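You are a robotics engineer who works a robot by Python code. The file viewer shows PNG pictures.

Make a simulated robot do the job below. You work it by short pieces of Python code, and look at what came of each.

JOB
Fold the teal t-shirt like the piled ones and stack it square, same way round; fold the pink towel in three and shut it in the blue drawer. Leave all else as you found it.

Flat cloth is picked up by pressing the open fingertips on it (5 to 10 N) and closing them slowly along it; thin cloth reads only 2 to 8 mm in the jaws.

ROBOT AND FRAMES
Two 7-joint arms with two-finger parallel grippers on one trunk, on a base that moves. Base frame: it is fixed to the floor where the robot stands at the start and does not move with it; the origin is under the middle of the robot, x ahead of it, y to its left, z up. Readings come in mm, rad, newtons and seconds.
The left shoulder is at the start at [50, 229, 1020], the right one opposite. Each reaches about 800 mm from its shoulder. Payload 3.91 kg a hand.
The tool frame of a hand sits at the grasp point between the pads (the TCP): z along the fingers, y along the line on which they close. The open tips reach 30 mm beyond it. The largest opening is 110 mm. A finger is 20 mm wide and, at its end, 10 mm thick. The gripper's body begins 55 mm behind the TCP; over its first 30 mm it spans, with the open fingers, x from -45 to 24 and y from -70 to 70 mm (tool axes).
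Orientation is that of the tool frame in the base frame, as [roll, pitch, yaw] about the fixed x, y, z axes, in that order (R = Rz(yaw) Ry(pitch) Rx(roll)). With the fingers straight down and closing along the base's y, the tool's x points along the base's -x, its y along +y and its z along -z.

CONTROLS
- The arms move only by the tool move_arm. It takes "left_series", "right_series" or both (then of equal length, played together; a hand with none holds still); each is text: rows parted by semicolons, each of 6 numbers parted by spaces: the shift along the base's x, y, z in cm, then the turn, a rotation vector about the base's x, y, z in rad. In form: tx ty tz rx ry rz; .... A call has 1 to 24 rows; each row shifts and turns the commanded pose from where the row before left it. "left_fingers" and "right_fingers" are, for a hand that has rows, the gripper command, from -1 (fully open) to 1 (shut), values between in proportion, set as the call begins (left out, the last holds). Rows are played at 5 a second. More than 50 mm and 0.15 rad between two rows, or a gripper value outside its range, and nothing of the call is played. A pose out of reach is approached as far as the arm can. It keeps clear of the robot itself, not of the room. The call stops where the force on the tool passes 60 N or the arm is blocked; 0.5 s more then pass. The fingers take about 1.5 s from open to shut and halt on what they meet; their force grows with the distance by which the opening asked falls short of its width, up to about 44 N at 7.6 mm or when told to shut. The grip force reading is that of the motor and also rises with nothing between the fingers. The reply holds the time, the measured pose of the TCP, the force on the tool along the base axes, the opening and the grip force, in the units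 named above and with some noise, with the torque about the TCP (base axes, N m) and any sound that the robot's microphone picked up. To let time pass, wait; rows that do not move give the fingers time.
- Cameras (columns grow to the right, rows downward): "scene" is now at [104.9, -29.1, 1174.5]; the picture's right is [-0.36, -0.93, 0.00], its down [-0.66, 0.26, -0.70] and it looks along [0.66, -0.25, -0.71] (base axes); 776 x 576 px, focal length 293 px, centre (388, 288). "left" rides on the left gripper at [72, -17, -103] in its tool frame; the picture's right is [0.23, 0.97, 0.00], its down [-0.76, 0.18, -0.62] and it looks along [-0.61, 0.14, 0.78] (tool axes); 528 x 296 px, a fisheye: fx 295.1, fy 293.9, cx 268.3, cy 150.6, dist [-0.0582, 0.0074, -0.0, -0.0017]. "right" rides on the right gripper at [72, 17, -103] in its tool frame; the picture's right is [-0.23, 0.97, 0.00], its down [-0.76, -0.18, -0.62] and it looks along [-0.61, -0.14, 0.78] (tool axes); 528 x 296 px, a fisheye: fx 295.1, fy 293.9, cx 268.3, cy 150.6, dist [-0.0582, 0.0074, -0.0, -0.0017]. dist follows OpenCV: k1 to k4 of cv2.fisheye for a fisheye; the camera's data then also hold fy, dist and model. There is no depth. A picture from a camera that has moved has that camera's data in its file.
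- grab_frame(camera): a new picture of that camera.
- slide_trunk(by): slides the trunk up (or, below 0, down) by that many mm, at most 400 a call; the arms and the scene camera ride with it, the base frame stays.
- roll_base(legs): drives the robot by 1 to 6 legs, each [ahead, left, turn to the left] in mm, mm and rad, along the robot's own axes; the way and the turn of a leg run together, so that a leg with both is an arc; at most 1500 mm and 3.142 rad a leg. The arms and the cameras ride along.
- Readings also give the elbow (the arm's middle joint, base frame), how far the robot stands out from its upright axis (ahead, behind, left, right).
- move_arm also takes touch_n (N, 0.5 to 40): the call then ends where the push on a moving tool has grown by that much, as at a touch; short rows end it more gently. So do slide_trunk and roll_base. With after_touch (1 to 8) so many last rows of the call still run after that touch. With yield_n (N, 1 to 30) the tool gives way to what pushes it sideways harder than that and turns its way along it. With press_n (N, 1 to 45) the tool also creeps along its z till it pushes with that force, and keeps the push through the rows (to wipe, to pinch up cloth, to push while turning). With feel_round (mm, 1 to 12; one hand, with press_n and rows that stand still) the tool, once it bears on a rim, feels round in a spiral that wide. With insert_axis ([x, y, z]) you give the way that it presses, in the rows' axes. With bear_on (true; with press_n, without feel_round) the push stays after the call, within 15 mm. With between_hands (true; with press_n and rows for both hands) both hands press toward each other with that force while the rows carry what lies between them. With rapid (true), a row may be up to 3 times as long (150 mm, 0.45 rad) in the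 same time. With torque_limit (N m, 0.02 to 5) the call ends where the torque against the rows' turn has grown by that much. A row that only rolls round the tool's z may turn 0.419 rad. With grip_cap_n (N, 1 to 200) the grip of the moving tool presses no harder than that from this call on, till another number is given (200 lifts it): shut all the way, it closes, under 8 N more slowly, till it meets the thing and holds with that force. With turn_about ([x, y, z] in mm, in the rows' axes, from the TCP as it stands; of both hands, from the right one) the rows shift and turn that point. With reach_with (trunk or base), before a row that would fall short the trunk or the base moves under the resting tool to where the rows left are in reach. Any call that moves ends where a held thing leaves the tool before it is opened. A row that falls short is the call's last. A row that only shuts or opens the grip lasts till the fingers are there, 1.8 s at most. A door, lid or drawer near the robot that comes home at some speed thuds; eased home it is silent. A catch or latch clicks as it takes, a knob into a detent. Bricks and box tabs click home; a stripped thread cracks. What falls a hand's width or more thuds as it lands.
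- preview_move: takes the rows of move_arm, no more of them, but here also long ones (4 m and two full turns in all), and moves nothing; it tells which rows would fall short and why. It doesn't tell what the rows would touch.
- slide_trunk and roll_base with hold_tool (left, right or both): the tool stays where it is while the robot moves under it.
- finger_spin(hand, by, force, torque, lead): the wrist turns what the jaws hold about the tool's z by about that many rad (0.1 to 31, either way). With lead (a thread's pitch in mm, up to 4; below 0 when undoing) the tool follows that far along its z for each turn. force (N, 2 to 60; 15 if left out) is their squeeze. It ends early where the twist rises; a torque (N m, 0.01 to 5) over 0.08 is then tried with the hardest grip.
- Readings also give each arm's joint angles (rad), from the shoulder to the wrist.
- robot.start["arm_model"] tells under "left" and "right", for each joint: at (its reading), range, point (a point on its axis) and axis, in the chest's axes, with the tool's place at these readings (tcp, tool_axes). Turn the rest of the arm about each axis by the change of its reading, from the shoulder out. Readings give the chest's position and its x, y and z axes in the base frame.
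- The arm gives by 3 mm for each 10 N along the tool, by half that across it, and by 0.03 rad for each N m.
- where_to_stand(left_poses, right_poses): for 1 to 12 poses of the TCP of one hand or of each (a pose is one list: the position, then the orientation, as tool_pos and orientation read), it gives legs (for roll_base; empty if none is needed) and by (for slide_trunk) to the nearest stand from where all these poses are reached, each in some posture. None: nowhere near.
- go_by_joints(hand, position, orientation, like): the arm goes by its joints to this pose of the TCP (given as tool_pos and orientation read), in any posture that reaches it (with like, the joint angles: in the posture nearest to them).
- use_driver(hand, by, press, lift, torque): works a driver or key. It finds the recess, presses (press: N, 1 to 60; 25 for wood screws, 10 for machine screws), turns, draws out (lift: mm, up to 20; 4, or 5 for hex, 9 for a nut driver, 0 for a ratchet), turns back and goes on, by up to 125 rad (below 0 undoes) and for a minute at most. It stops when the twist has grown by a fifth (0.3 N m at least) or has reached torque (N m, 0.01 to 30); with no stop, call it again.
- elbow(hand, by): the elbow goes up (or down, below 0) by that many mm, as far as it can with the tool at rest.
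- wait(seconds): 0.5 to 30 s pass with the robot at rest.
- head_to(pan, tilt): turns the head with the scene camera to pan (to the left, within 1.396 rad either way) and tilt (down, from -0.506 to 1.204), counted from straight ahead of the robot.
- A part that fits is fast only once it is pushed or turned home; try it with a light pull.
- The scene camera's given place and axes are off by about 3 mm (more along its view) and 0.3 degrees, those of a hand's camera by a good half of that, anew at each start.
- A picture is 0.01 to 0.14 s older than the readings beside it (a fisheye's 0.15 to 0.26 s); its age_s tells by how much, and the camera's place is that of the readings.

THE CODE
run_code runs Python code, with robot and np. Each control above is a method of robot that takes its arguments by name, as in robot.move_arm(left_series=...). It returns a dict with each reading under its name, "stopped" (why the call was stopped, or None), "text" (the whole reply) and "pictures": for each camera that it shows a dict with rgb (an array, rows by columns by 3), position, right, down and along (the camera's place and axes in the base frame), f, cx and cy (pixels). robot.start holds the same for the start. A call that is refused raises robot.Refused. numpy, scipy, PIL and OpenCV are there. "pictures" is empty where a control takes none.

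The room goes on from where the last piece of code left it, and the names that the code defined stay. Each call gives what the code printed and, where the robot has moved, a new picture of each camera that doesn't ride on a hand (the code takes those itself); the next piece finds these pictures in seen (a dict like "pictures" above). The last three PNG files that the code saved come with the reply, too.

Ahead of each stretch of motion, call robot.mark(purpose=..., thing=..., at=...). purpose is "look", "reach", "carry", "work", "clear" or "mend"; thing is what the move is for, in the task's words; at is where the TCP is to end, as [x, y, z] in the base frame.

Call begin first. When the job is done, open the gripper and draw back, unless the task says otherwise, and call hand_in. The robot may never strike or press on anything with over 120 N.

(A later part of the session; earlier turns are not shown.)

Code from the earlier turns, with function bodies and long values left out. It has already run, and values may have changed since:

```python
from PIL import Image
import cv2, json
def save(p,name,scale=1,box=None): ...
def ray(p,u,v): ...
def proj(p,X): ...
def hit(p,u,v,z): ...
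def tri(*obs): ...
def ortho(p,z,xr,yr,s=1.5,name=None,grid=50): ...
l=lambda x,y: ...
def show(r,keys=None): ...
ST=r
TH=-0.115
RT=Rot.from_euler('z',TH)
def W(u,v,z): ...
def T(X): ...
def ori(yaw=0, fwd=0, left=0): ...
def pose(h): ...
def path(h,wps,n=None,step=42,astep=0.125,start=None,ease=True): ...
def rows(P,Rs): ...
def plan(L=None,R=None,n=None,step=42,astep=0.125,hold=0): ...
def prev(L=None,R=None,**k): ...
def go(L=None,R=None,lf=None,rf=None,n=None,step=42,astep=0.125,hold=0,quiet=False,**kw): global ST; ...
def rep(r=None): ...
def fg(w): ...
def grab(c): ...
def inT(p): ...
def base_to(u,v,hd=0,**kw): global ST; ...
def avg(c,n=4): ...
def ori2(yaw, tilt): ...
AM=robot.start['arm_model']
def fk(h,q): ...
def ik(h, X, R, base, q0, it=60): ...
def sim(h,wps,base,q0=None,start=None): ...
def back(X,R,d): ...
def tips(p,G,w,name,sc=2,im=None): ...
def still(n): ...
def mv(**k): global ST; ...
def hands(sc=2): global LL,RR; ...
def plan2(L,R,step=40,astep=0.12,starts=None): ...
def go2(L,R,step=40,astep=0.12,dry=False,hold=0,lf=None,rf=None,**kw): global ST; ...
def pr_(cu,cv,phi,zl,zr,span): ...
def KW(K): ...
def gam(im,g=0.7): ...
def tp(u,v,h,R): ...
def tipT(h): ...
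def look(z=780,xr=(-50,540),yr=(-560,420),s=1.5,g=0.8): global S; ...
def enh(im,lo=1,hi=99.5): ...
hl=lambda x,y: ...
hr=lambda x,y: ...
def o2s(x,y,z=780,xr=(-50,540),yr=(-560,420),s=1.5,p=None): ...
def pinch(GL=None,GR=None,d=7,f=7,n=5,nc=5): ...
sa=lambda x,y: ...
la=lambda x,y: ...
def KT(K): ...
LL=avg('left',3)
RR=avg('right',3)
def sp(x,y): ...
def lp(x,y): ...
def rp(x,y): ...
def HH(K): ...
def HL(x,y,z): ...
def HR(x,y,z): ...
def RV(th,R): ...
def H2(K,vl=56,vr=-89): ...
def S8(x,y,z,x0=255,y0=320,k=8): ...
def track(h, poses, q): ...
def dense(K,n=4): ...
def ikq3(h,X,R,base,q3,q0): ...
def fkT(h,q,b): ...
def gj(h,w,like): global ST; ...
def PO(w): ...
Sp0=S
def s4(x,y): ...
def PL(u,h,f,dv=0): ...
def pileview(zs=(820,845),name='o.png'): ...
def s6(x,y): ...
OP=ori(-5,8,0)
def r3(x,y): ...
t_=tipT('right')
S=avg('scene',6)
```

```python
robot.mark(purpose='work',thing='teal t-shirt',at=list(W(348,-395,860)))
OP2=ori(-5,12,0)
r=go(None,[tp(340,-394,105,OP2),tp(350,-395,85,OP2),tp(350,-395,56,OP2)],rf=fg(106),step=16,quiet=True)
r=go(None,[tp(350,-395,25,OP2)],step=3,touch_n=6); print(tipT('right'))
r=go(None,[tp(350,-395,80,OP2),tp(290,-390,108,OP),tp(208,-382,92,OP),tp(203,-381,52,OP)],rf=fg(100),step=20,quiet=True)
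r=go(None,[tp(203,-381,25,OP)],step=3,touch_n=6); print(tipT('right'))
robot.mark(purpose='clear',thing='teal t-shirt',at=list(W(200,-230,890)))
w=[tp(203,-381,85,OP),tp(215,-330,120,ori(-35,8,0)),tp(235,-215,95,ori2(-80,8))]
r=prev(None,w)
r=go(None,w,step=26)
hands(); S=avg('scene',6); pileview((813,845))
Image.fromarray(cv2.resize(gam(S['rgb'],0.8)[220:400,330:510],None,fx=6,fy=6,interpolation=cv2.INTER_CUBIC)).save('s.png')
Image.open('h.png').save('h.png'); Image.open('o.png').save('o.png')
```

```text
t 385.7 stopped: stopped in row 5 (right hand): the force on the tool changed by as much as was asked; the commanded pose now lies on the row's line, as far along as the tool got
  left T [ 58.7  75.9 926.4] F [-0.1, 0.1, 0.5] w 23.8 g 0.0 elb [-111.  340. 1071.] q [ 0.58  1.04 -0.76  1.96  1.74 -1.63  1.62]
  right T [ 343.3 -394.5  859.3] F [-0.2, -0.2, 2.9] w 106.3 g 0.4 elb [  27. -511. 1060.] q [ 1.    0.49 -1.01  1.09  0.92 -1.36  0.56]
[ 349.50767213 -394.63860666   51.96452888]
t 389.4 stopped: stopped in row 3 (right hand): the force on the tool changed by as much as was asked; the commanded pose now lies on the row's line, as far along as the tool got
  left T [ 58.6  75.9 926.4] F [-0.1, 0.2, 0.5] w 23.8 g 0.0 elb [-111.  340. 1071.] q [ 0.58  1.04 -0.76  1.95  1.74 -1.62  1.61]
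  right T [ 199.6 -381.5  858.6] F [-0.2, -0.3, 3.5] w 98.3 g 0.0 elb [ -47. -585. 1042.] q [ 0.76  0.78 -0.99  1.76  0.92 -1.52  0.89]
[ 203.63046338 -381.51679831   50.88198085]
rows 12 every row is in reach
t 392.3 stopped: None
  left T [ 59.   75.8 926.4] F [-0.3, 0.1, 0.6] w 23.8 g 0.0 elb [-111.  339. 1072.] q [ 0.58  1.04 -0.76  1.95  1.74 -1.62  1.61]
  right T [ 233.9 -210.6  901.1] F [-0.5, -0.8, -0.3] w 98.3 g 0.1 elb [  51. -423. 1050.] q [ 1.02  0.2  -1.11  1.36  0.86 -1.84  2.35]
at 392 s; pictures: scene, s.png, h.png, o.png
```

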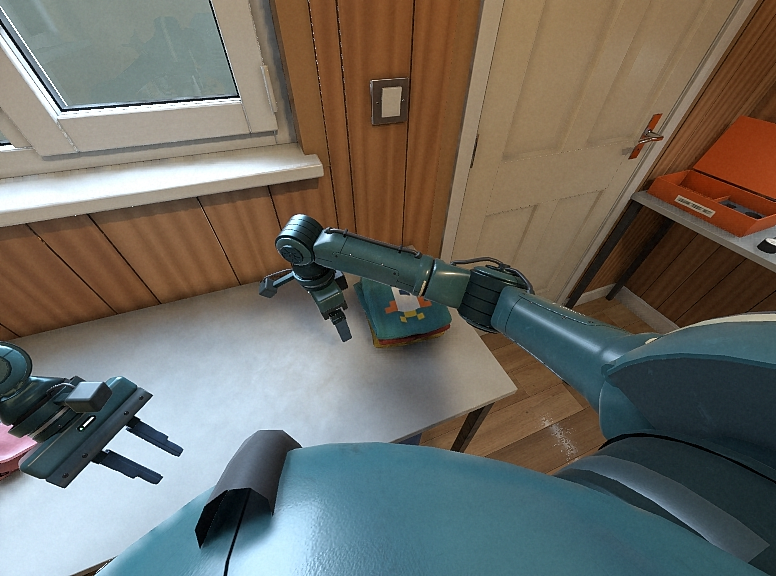

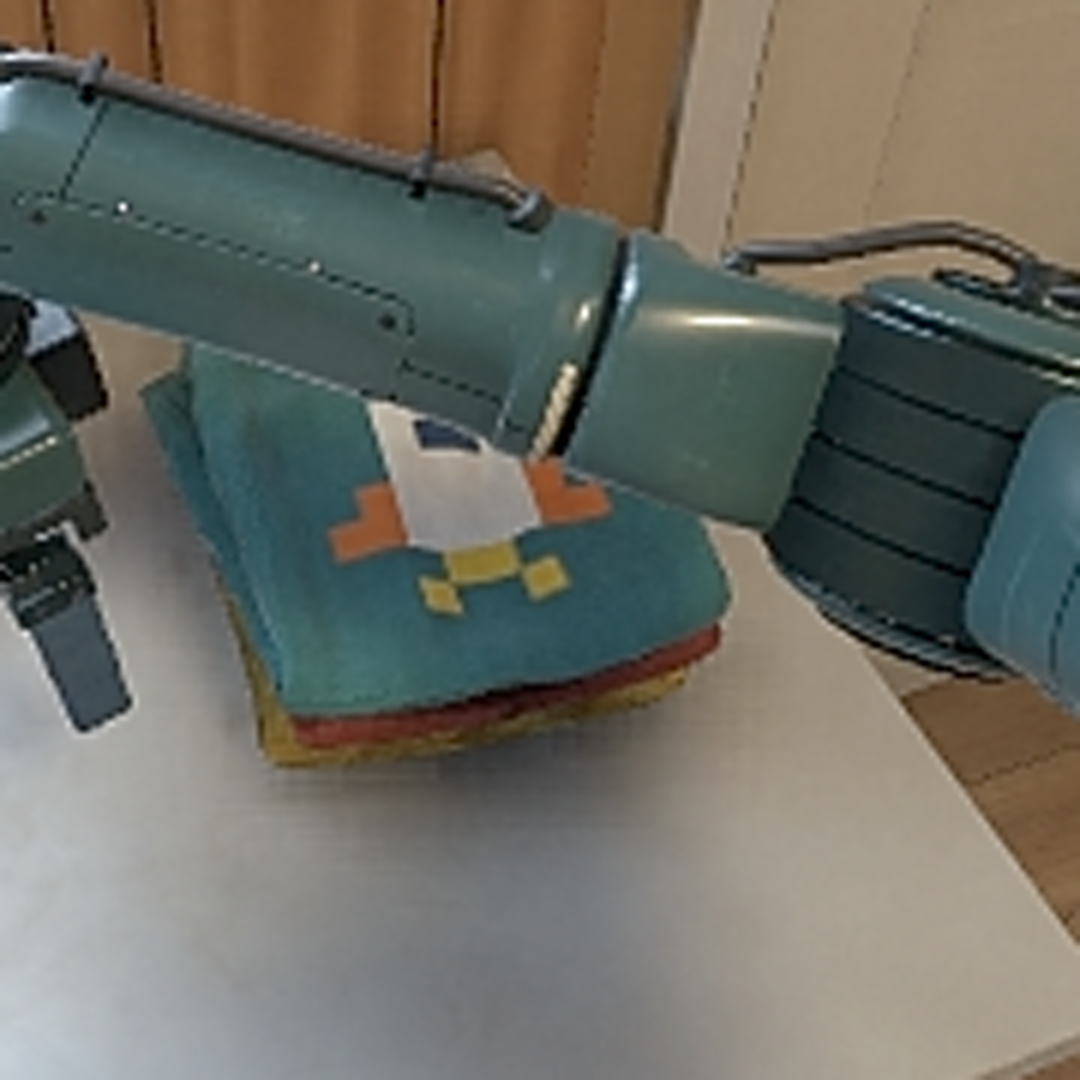

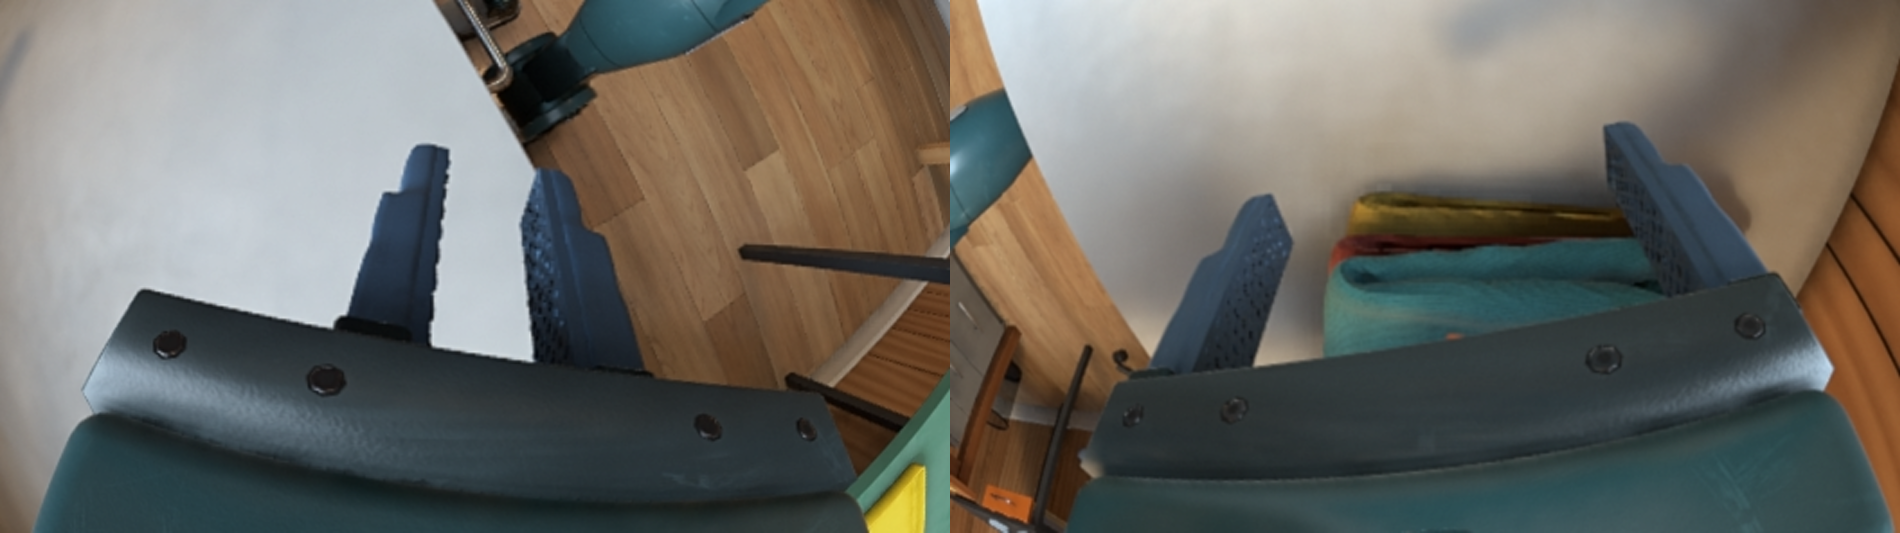

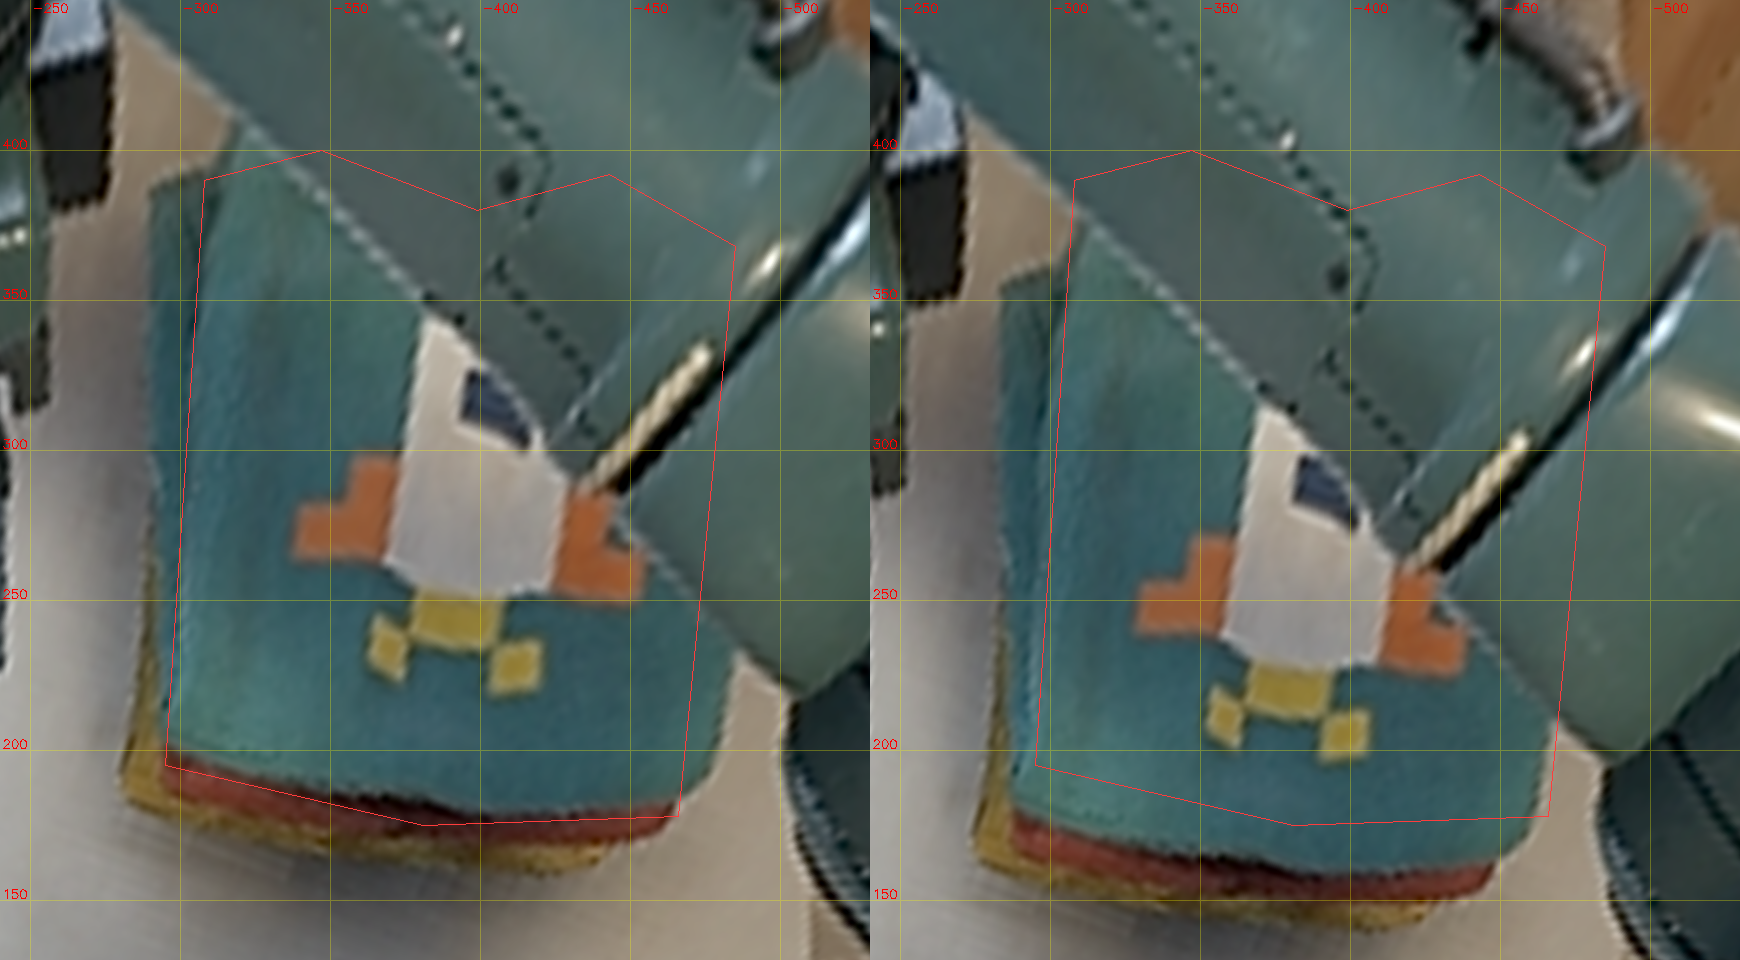

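```python
Image.fromarray(cv2.resize(gam(Sp0['rgb'],1.1)[280:390,50:220],None,fx=8,fy=8,interpolation=cv2.INTER_CUBIC)).save('s.png')
q=dict(inT(Sp0)); q['rgb']=gam(Sp0['rgb'],1.1); ortho(q,795,(80,400),(240,640),3,'o.png',50)
```

```text
at 392 s; pictures: s.png, o.png
```

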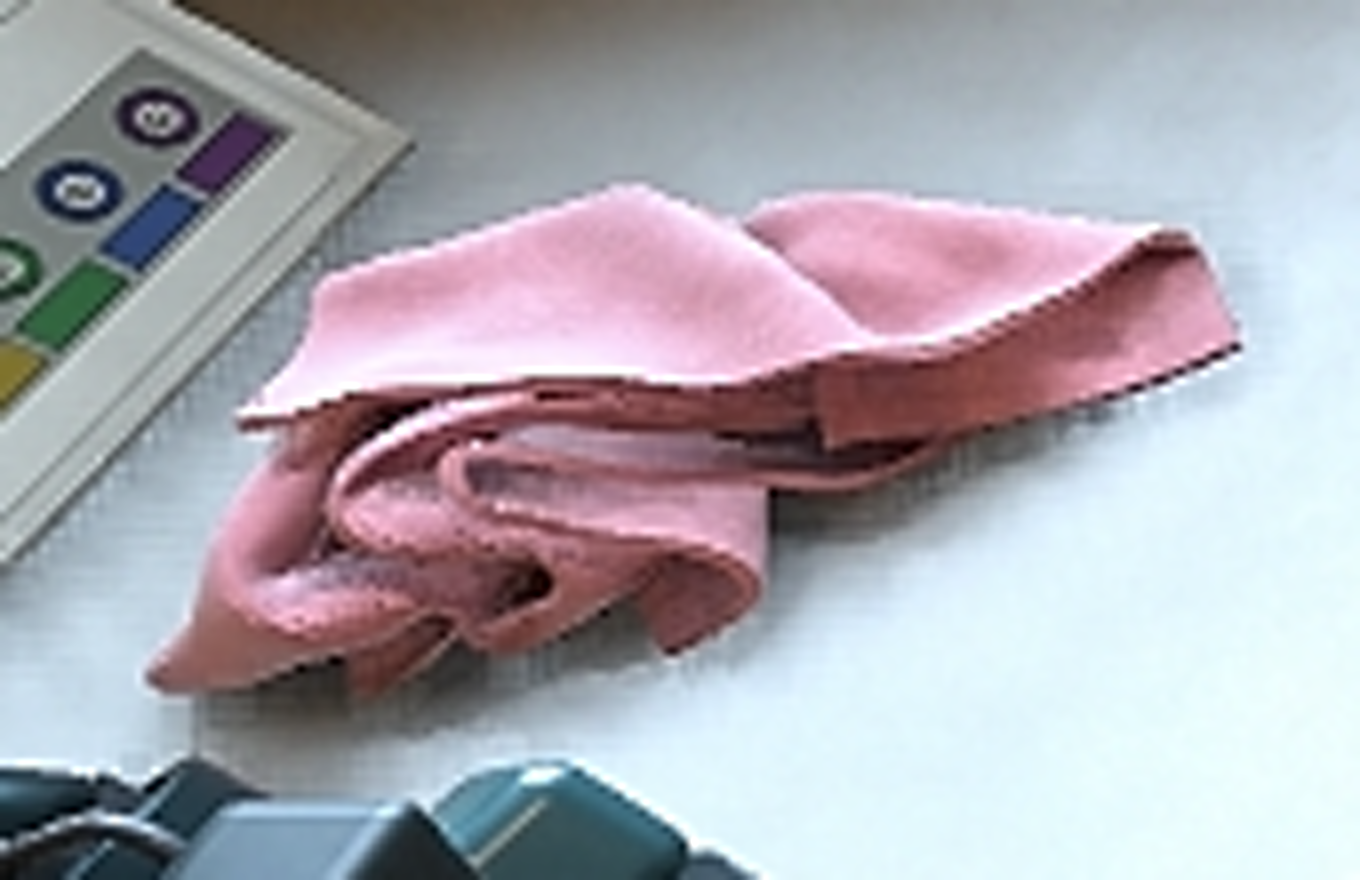

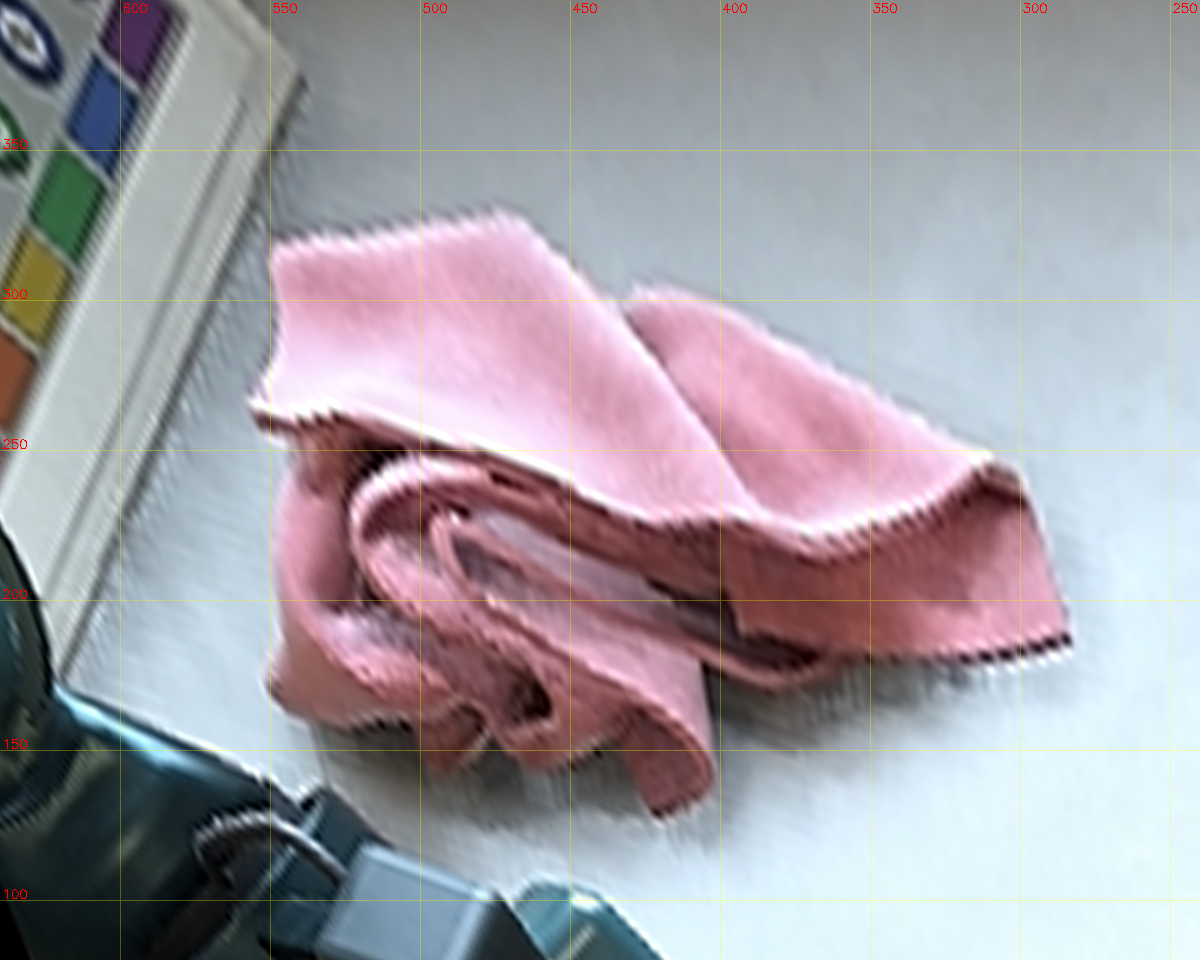

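```python
qR=np.array(ST['right_joint angles']); qL=np.array(ST['left_joint angles'])
def best(h,w,b,q0):
    lo,hi=np.array(AM[h]['range']).T; out=[]
    for q3 in np.arange(-2.0,0.1,0.2):
        q,e=ikq3(h,*w,b,q3,q0.copy())
        if e<1e-3: out.append((np.minimum(q-lo,hi-q).min(),q))
    if not out: return 'none'
    m,q=max(out,key=lambda x:x[0]); return round(m,2),q.round(2),fkT(h,q,b)[2:]
for b in ((-265,100,0,1200),(-275,100,0.25,1200),(-290,90,0.45,1200)):
    print(b)
    print(' R',best('right',tp(203,305,3,ori2(15,25)),b,qR))
    print(' R',best('right',tp(203,305,3,ori2(30,33)),b,qR))
    print(' L',best('left',tp(268,530,40,ori(100,60,10)),b,qL))
```

```text
(-265, 100, 0, 1200)
 R (np.float64(0.03), array([ 1.  , -0.37, -1.6 ,  0.87,  0.63, -1.18,  1.17]), (array([  21.,    3., 1047.]), array([114., 281., 980.])))
 R (np.float64(0.17), array([ 0.95, -0.23, -1.6 ,  1.09,  0.49, -1.05,  1.02]), (array([  27.,  -40., 1027.]), array([100., 245., 966.])))
 L (np.float64(0.83), array([-0.1 ,  0.61, -0.  ,  1.68,  0.21, -0.55,  2.03]), (array([-221.,  506.,  945.]), array([ 79., 499., 926.])))
(-275, 100, 0.25, 1200)
 R (np.float64(0.36), array([ 1.06, -0.04, -1.6 ,  1.17,  0.66, -1.26,  1.37]), (array([  82.,  -10., 1048.]), array([114., 281., 980.])))
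 R (np.float64(0.47), array([ 1.  ,  0.07, -1.6 ,  1.34,  0.48, -1.13,  1.23]), (array([  84.,  -47., 1032.]), array([100., 245., 966.])))
 L (np.float64(0.91), array([ 0.31,  0.5 , -0.4 ,  1.45,  0.23, -0.54,  1.97]), (array([-221.,  498.,  943.]), array([ 79., 499., 926.])))
(-290, 90, 0.45, 1200)
 R (np.float64(0.59), array([ 1.08,  0.19, -1.6 ,  1.32,  0.68, -1.29,  1.49]), (array([ 116.,  -10., 1055.]), array([114., 281., 980.])))
 R (np.float64(0.69), array([ 1.03,  0.29, -1.6 ,  1.47,  0.48, -1.16,  1.35]), (array([ 118.,  -45., 1042.]), array([100., 245., 966.])))
 L (np.float64(0.78), array([ 0.66,  0.38, -0.8 ,  1.13,  0.31, -0.43,  2.03]), (array([-217.,  491.,  976.]), array([ 79., 499., 926.])))
at 392 s; pictures: none, as the robot has not moved
```

```python
robot.mark(purpose='reach',thing='pink towel',at=list(W(203,305,810)))
base_to(-288,95,0.25)
ST=robot.head_to(pan=0.05,tilt=0.8)
def BNow():
    x,y,h_=ST['robot x, y, heading']; bT=T([x,y,0]); return (float(bT[0]),float(bT[1]),float(h_-TH),ST['chest position'][2])
BN=BNow(); print(BN,tipT('left'),tipT('right'))
hands(); S=avg('scene',8)
q=dict(inT(S)); q['rgb']=gam(S['rgb'],1.1); ortho(q,795,(80,400),(240,640),3,'o.png',50)
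```

```text
base [-285.7   99.     0. ] 0.255 [570.0, 300.0, 560.0, 350.0]
t 395.2 stopped: None
  left T [-30.7 398.6 926.6] F [-0.1, 0.2, 0.8] w 23.8 g 0.1 elb [-262.  610. 1072.] q [ 0.58  1.04 -0.76  1.95  1.74 -1.62  1.61]
  right T [211.3 165.4 901. ] F [-0.2, -0.8, -0.3] w 98.3 g 0.0 elb [  89.  -88. 1049.] q [ 1.01  0.2  -1.11  1.37  0.86 -1.84  2.35]
(-285.7663189117119, 99.16426259318315, 0.255, 1204.4) [-37.94344753 384.22934342 123.64734871] [212.68939551 162.54656245  93.26778393]
at 396 s; pictures: scene, h.png, o.png
```

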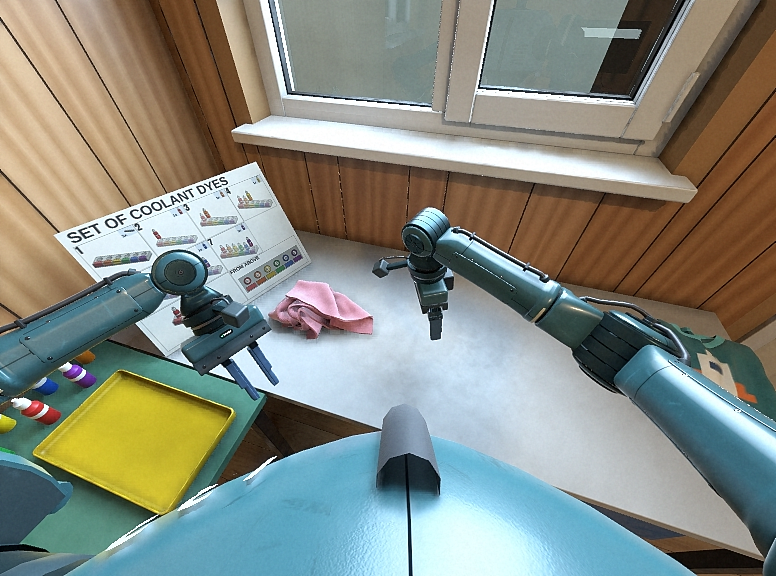

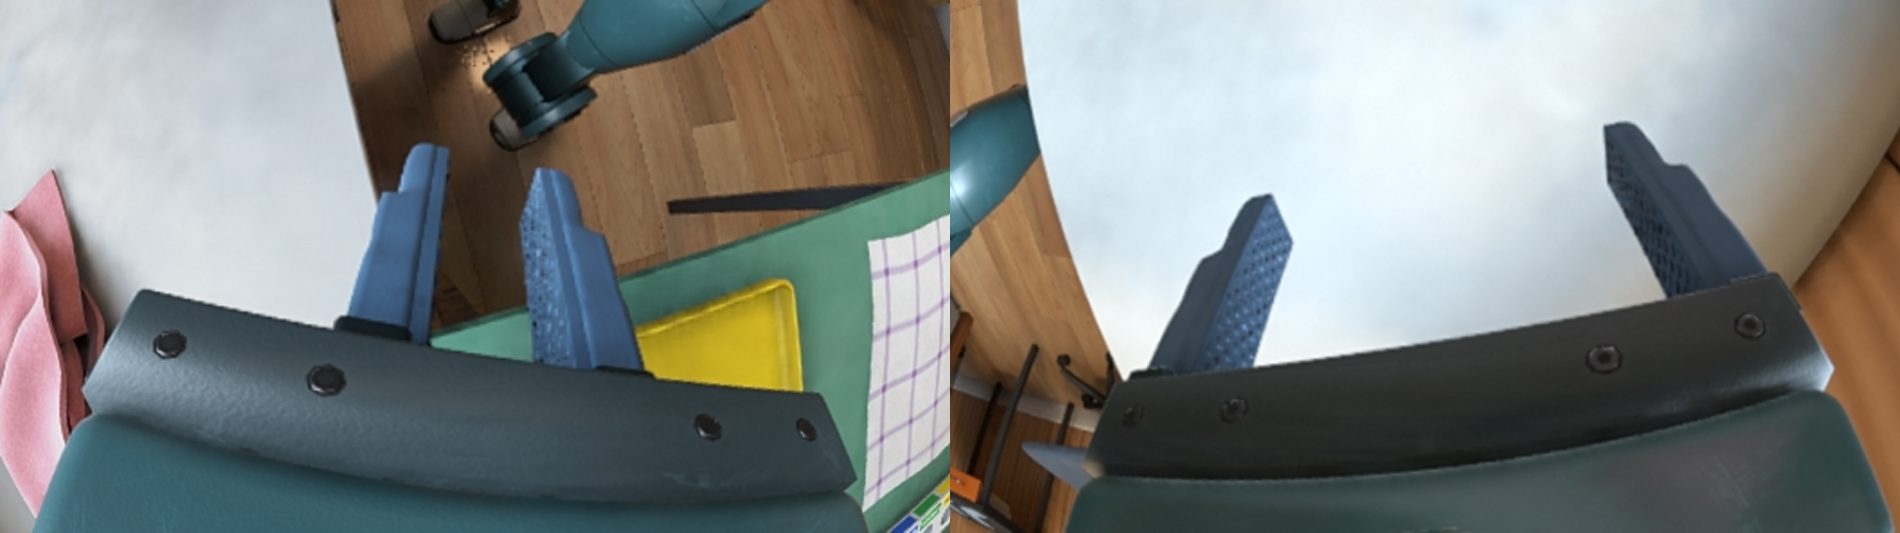

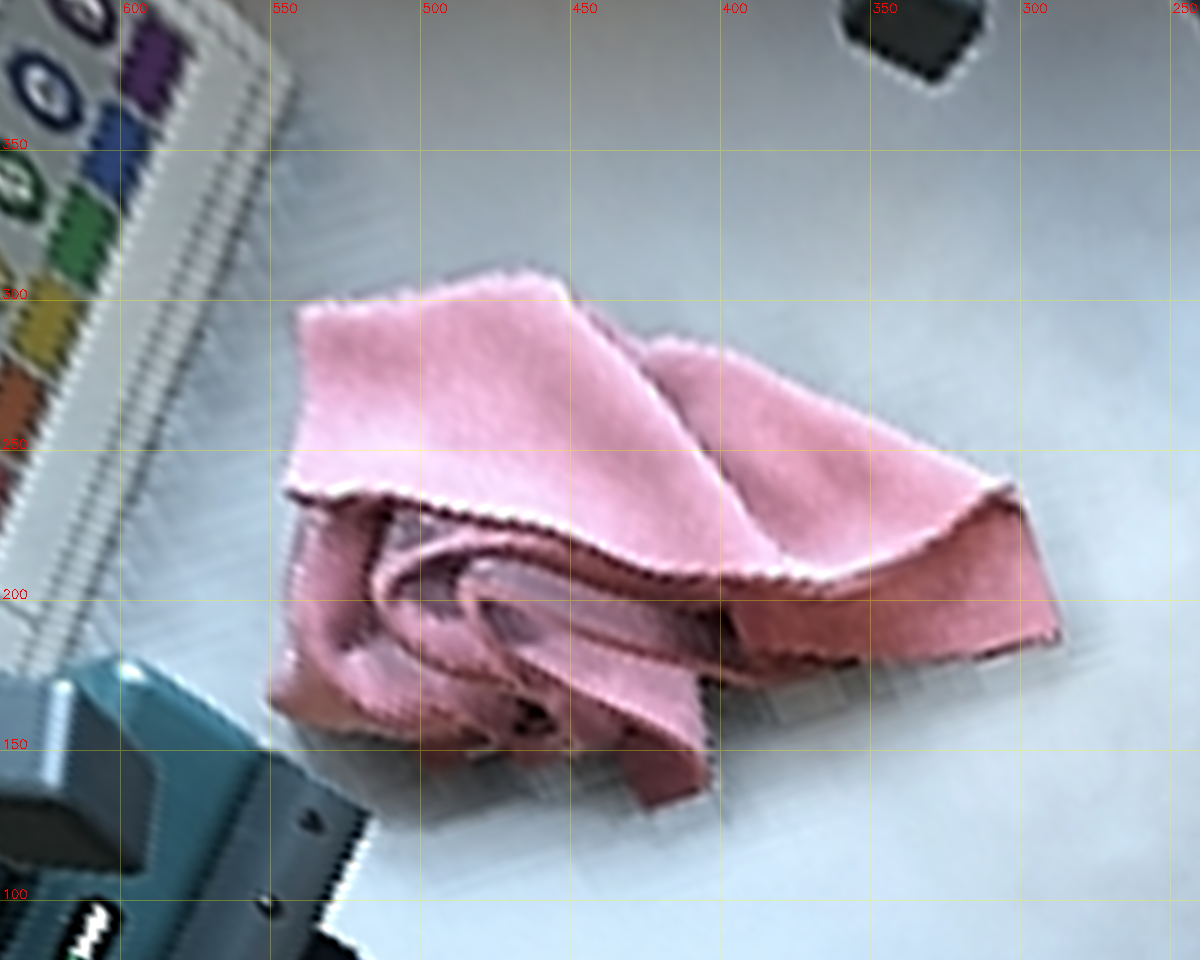

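```python
def px(p,u,v,z=795): 
    a=proj(p,np.array([W(u,v,z)]))[0]; return (p,a[0],a[1])
for n,a,b in (('C1',(188,283),(188,287)),('C2',(262,557),(236,544)),('loop',(246,310),(237,305)),('edge mid',(215,368),(205,365)),('kink',(190,395),(182,391)),('C3',(128,420),(131,423)),('C4?',(172,551),(165,550)),('far',(318,549),(296,541)),('ridge',(329,472),(309,463))):
    X,e=tri(px(Sp0,*a),px(S,*b)); print(n,T(X).round(),e)
Image.fromarray(cv2.resize(gam(S['rgb'],1.1)[270:350,255:385],None,fx=10,fy=10,interpolation=cv2.INTER_CUBIC)).save('s.png')
# poster: top corners
print(T(hit(S,311,262,780)).round(),T(hit(S,167,358,780)).round())
```

```text
C1 [192. 287. 790.] [1.8, 1.8]
C2 [188. 496. 860.] [0.2, 0.2]
loop [218. 297. 820.] [0.2, 0.2]
edge mid [188. 354. 820.] [0.9, 0.9]
kink [168. 381. 817.] [0.1, 0.1]
C3 [136. 427. 785.] [0.6, 0.6]
C4? [154. 535. 813.] [1.1, 1.1]
far [250. 499. 850.] [1.3, 1.3]
ridge [265. 432. 846.] [0.6, 0.6]
[389. 553. 780.] [ -2. 704. 780.]
at 396 s; pictures: s.png
```

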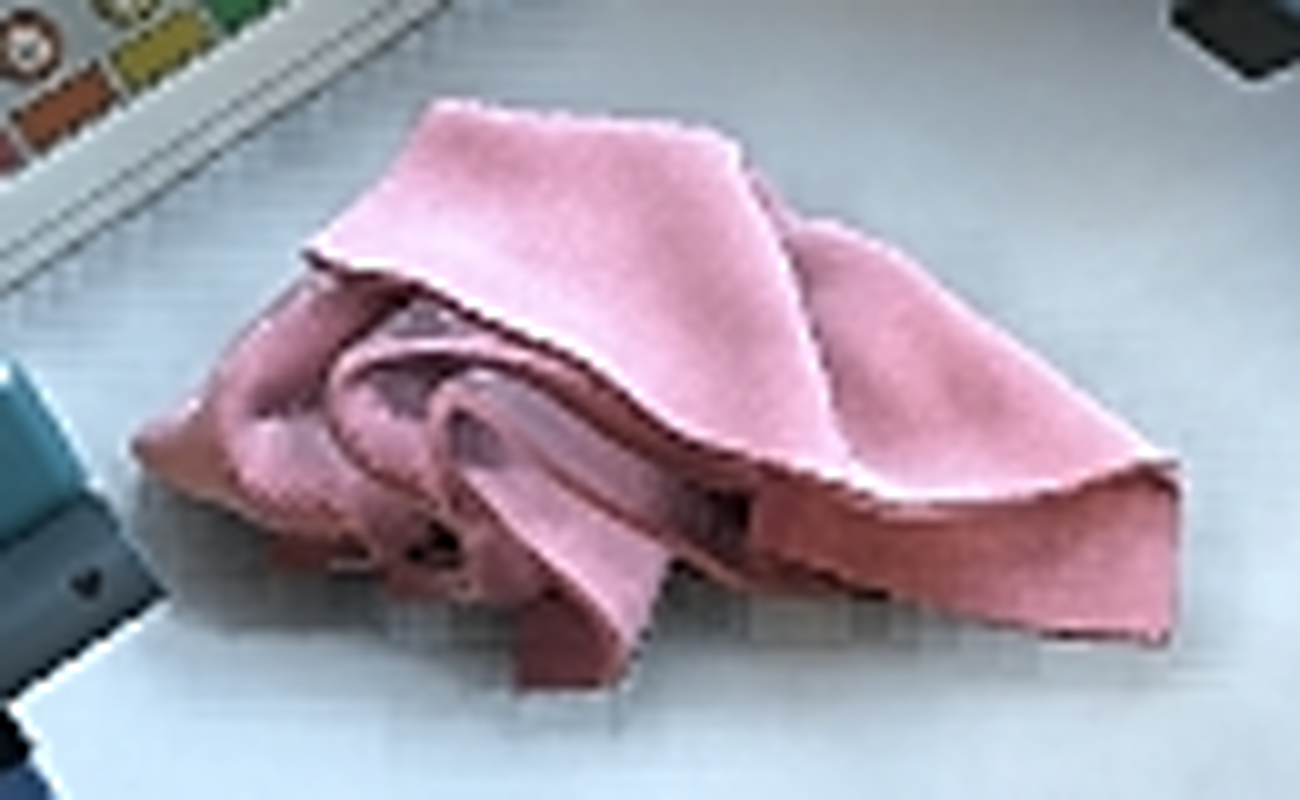

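```python
OL=ori(-90,70,0); OR=ori2(8,30)
GR=tp(207,313,3,OR)
Lw=[tp(40,430,135,ori(-10,35,-15)),tp(135,483,100,OL)]
Rw=[tp(190,225,95,ori2(-35,18)),(back(*GR,70),OR)]
sim('left',Lw,BN); sim('right',Rw+[GR],BN)
r=go2(Lw,Rw,lf=fg(26),rf=fg(30),step=30,hold=1)
if r:
    hands(); GL=tp(208,483,76,OL)
    a=tips(LL,GL,26,'a.png',3); b=tips(RR,GR,30,'b.png',3)
```

```text
left [ 24. 437. 937.] err (0.3, 0.0) q [ 0.35  1.4  -0.75  2.31  1.   -0.75  0.52] elb [-336.  636. 1146.] wr [ -84.  483. 1086.]
left [108. 483. 889.] err (0.5, 0.0) q [ 0.19  1.12 -0.84  1.98 -0.55 -0.48  0.02] elb [-323.  607. 1060.] wr [-71. 483. 954.]
right [183. 230. 902.] err (0.3, 0.0) q [ 1.1   0.04 -1.33  1.34  0.78 -1.81  2.04] elb [  88.  -33. 1067.] wr [ 135.  264. 1082.]
right [158. 306. 868.] err (0.4, 0.0) q [ 1.12 -0.05 -1.6   1.35  0.61 -1.47  1.6 ] elb [  80.   -5. 1070.] wr [  64.  293. 1032.]
right [193. 311. 807.] err (0, 0) q [ 1.05 -0.11 -1.64  1.07  0.57 -1.26  1.52] elb [  63.   10. 1052.] wr [ 99. 298. 972.]
rows 30 span 185.0 337.0
t 403.9 stopped: None
  left T [108.  483.1 888.6] F [-0.3, -0.6, 1.0] w 26.7 g 0.1 elb [-326.  604. 1057.] q [ 0.18  1.1  -0.82  1.97 -0.54 -0.48  0.  ]
  right T [158.4 305.1 868.1] F [0.5, 0.9, -0.2] w 30.0 g 0.0 elb [  79.   -7. 1070.] q [ 1.12 -0.05 -1.6   1.35  0.61 -1.47  1.59]
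at 404 s; pictures: scene, h.png, a.png, b.png
```

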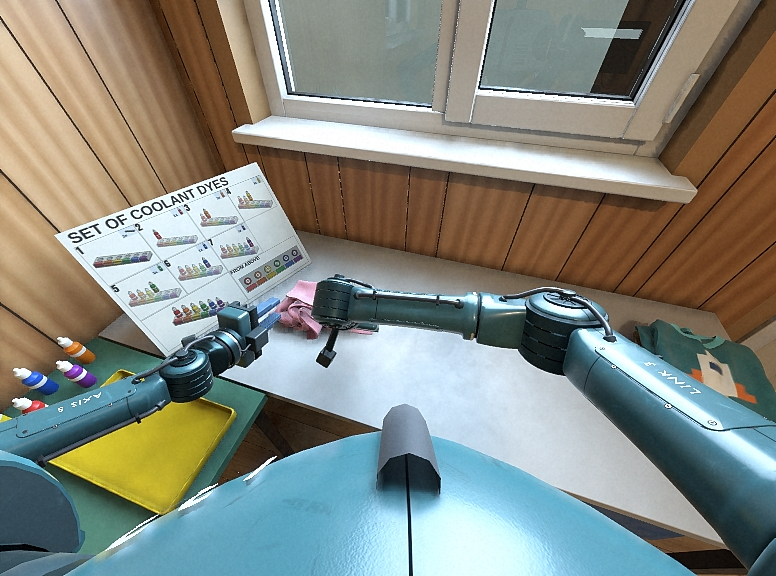

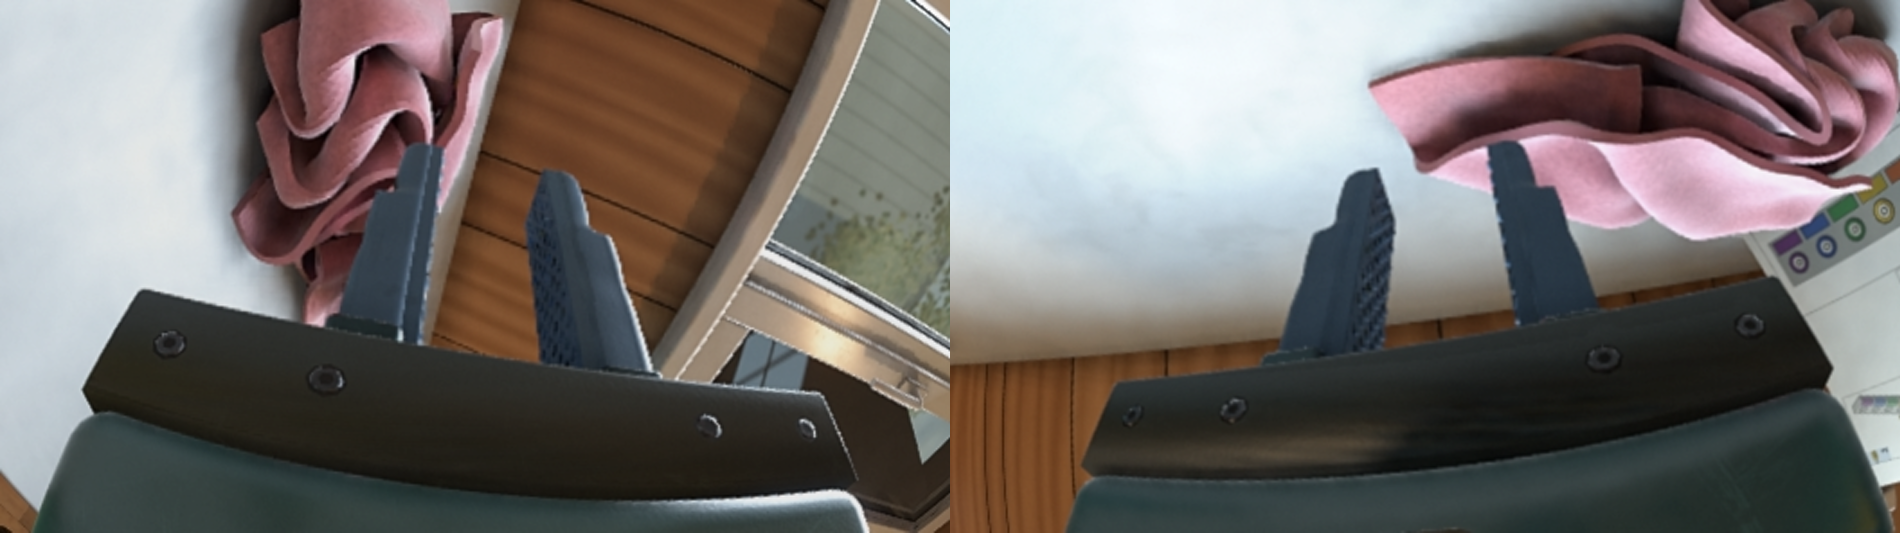

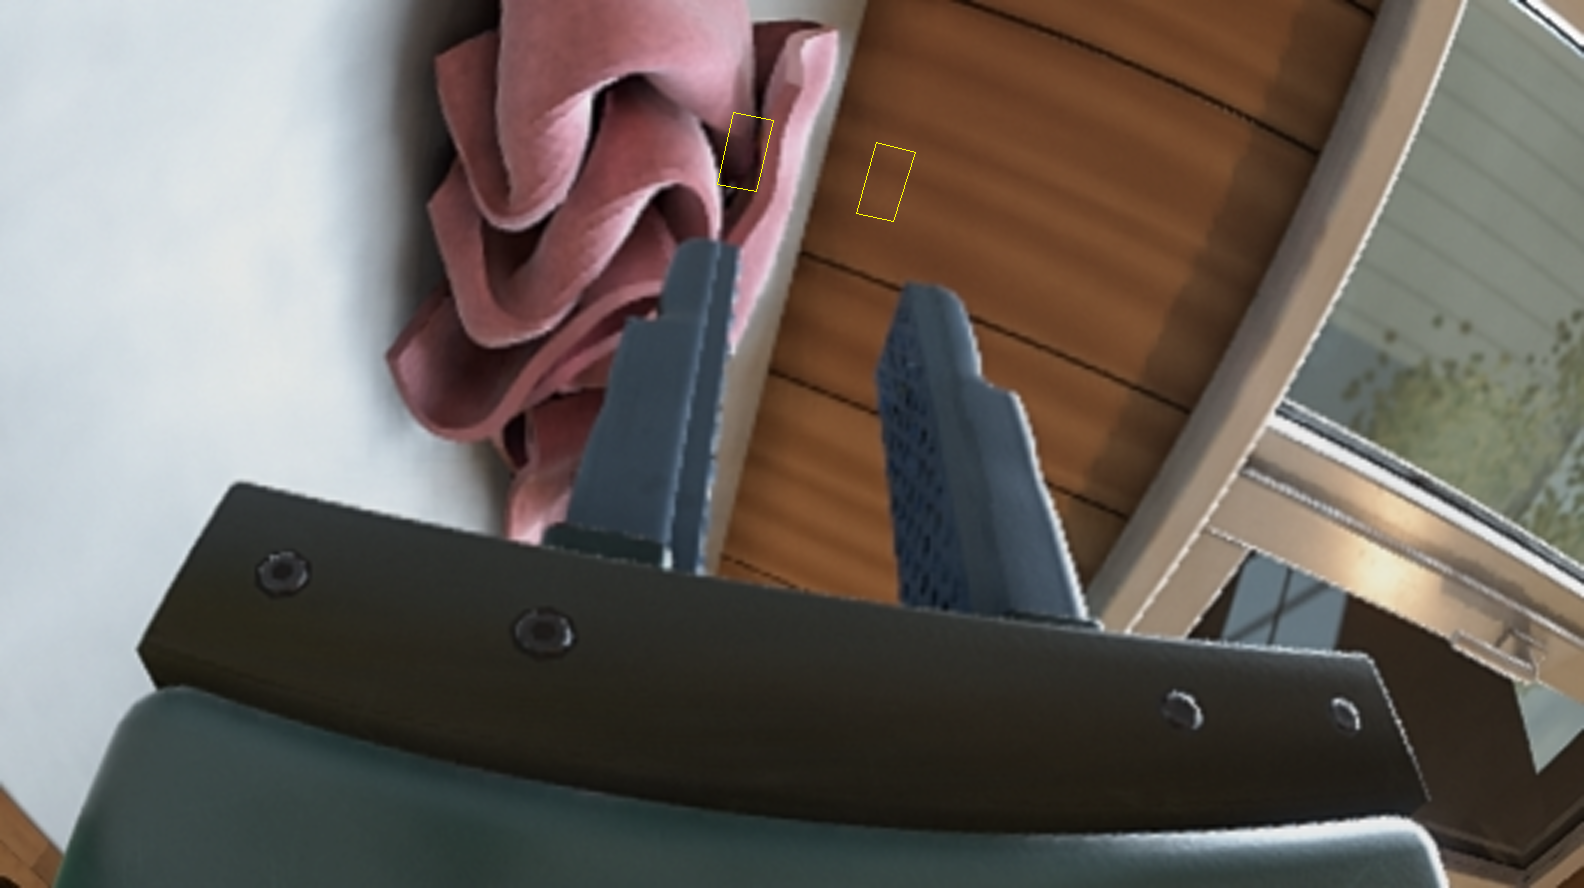

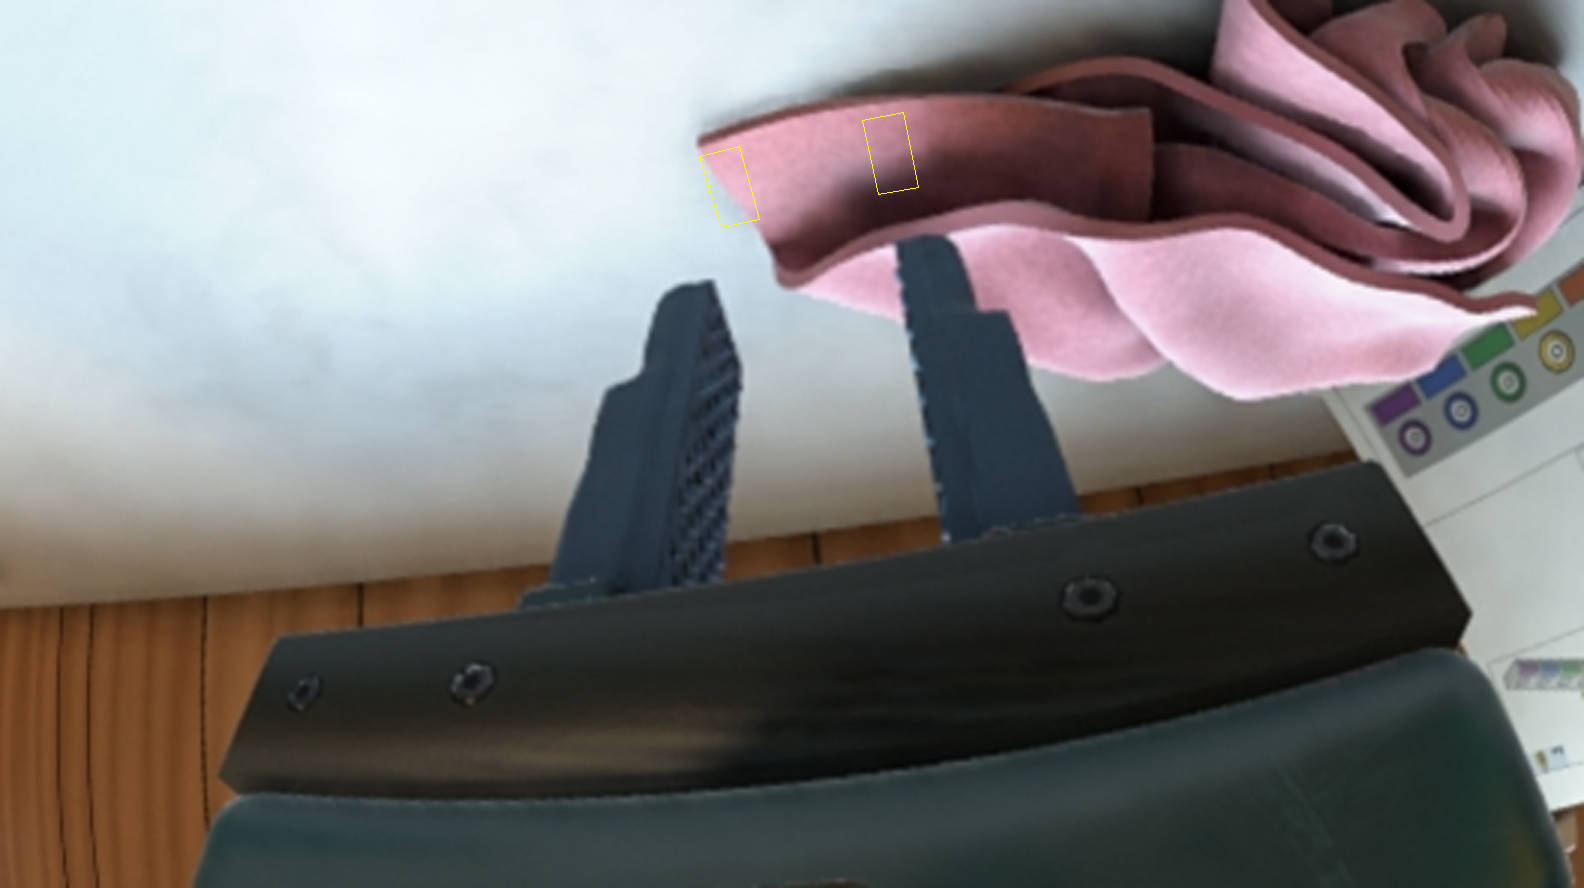

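```python
def l3(x,y): return (LL,(x+.5)/3-.5,(y+.5)/3-.5)
St=S
print('C2',*[(T(X).round(),e) for X,e in (tri(l3(800,58),r3(1536,312)),tri(l3(800,58),r3(1536,312),px(St,236,544)))])
X,e=tri(l3(836,33),px(St,296,541)); print('far',T(X).round(),e)
X,e=tri(r3(698,140),px(St,188,287),px(Sp0,188,283)); print('C1',T(X).round(),e)
X,e=tri(r3(782,280),px(St,237,305)); print('loop',T(X).round(),e)
X,e=tri(r3(1148,110),px(St,182,391)); print('kink',T(X).round(),e)
X,e=tri(r3(1515,195),l3(716,215),px(St,205,515)); print('fold2 top',T(X).round(),e)
def edge3d(p,pts,q,upts):
    pass
# the top edge near C2 and the flap near C1, seen on planes
print([T(hit(*r3(x,y),784)).round() for x,y in ((698,140),(800,112),(900,98),(1000,98))])
print('L cam',T(LL['position']).round(),'R cam',T(RR['position']).round())
for x,y in ((800,90),(775,180),(750,60),(716,200)):
    o,d=ray(*l3(x,y)); o=T(o); d=RT.inv().apply(d); print((x,y),[(o+d*(u-o[0])/d[0]).round() for u in (175,190,210)])
```

```text
C2 (array([200., 511., 845.]), [1.7, 1.7]) (array([200., 510., 844.]), [2.5, 1.3, 1.8])
far [260. 509. 837.] [0.5, 0.5]
C1 [196. 289. 782.] [4.0, 1.7, 3.7]
loop [237. 304. 794.] [1.3, 1.3]
kink [188. 395. 786.] [0.3, 0.3]
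fold2 top [168. 479. 840.] [11.3, 6.5, 5.5]
[array([188., 289., 784.]), array([184., 312., 784.]), array([182., 334., 784.]), array([185., 357., 784.])]
L cam [  5. 555. 908.] R cam [ 43. 305. 921.]
(800, 90) [array([175., 510., 856.]), array([190., 506., 852.]), array([210., 501., 846.])]
(775, 180) [array([175., 489., 856.]), array([190., 483., 851.]), array([210., 476., 845.])]
(750, 60) [array([175., 514., 844.]), array([190., 510., 839.]), array([210., 505., 831.])]
(716, 200) [array([175., 480., 843.]), array([190., 473., 838.]), array([210., 465., 830.])]
at 404 s; pictures: none, as the robot has not moved
```

```python
OL=ori(-90,77,0); OR=ori2(12,30); GR=tp(205,317,4,OR)
r=go2([tp(184,497,78,OL)],[(back(*GR,9),OR)],lf=fg(22),step=14)
mv(right_series=still(5),press_n=7)
if ST['right_ft_force'][2]<4.5: mv(right_series=still(4),press_n=7)
mv(right_series=still(5),right_fingers=1,press_n=7)
print(tipT('right'),tipT('left'))
hands(); GL=tp(220,497,69,OL); tips(LL,GL,22,'a.png',3)
```

```text
rows 5 span 186.0 192.0
t 405.4 stopped: None
  left T [155.7 497.  863.6] F [-0.3, -0.6, 1.3] w 21.4 g 0.1 elb [-308.  563.  998.] q [ 0.15  0.86 -0.66  1.7  -0.88 -0.27  0.16]
  right T [185.9 313.  815.2] F [0.4, 1.0, 0.2] w 30.0 g 0.1 elb [  66.    4. 1054.] q [ 1.06 -0.09 -1.64  1.12  0.57 -1.26  1.48]
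t 406.5 stopped: None
  left T [155.2 496.7 864.3] F [-0.2, -0.5, 1.1] w 21.4 g 0.1 elb [-308.  563.  998.] q [ 0.15  0.86 -0.67  1.7  -0.88 -0.27  0.16]
  right T [189.7 314.5 811.1] F [-1.0, 0.1, 5.7] w 30.0 g 0.1 elb [  65.    6. 1053.] q [ 1.06 -0.1  -1.63  1.09  0.57 -1.24  1.47]
t 412.5 stopped: None
  left T [155.1 496.6 864.2] F [-0.3, -0.7, 1.2] w 21.4 g 0.0 elb [-308.  563.  998.] q [ 0.15  0.86 -0.67  1.7  -0.88 -0.27  0.16]
  right T [190.  315.9 811.6] F [0.3, 2.1, 7.2] w 4.3 g 15.5 elb [  64.    7. 1052.] q [ 1.05 -0.11 -1.63  1.09  0.56 -1.24  1.47]
[204.44505805 318.96174345   7.63752073] [183.39811236 496.48151435  78.66763882]
at 413 s; pictures: scene, h.png, a.png
```

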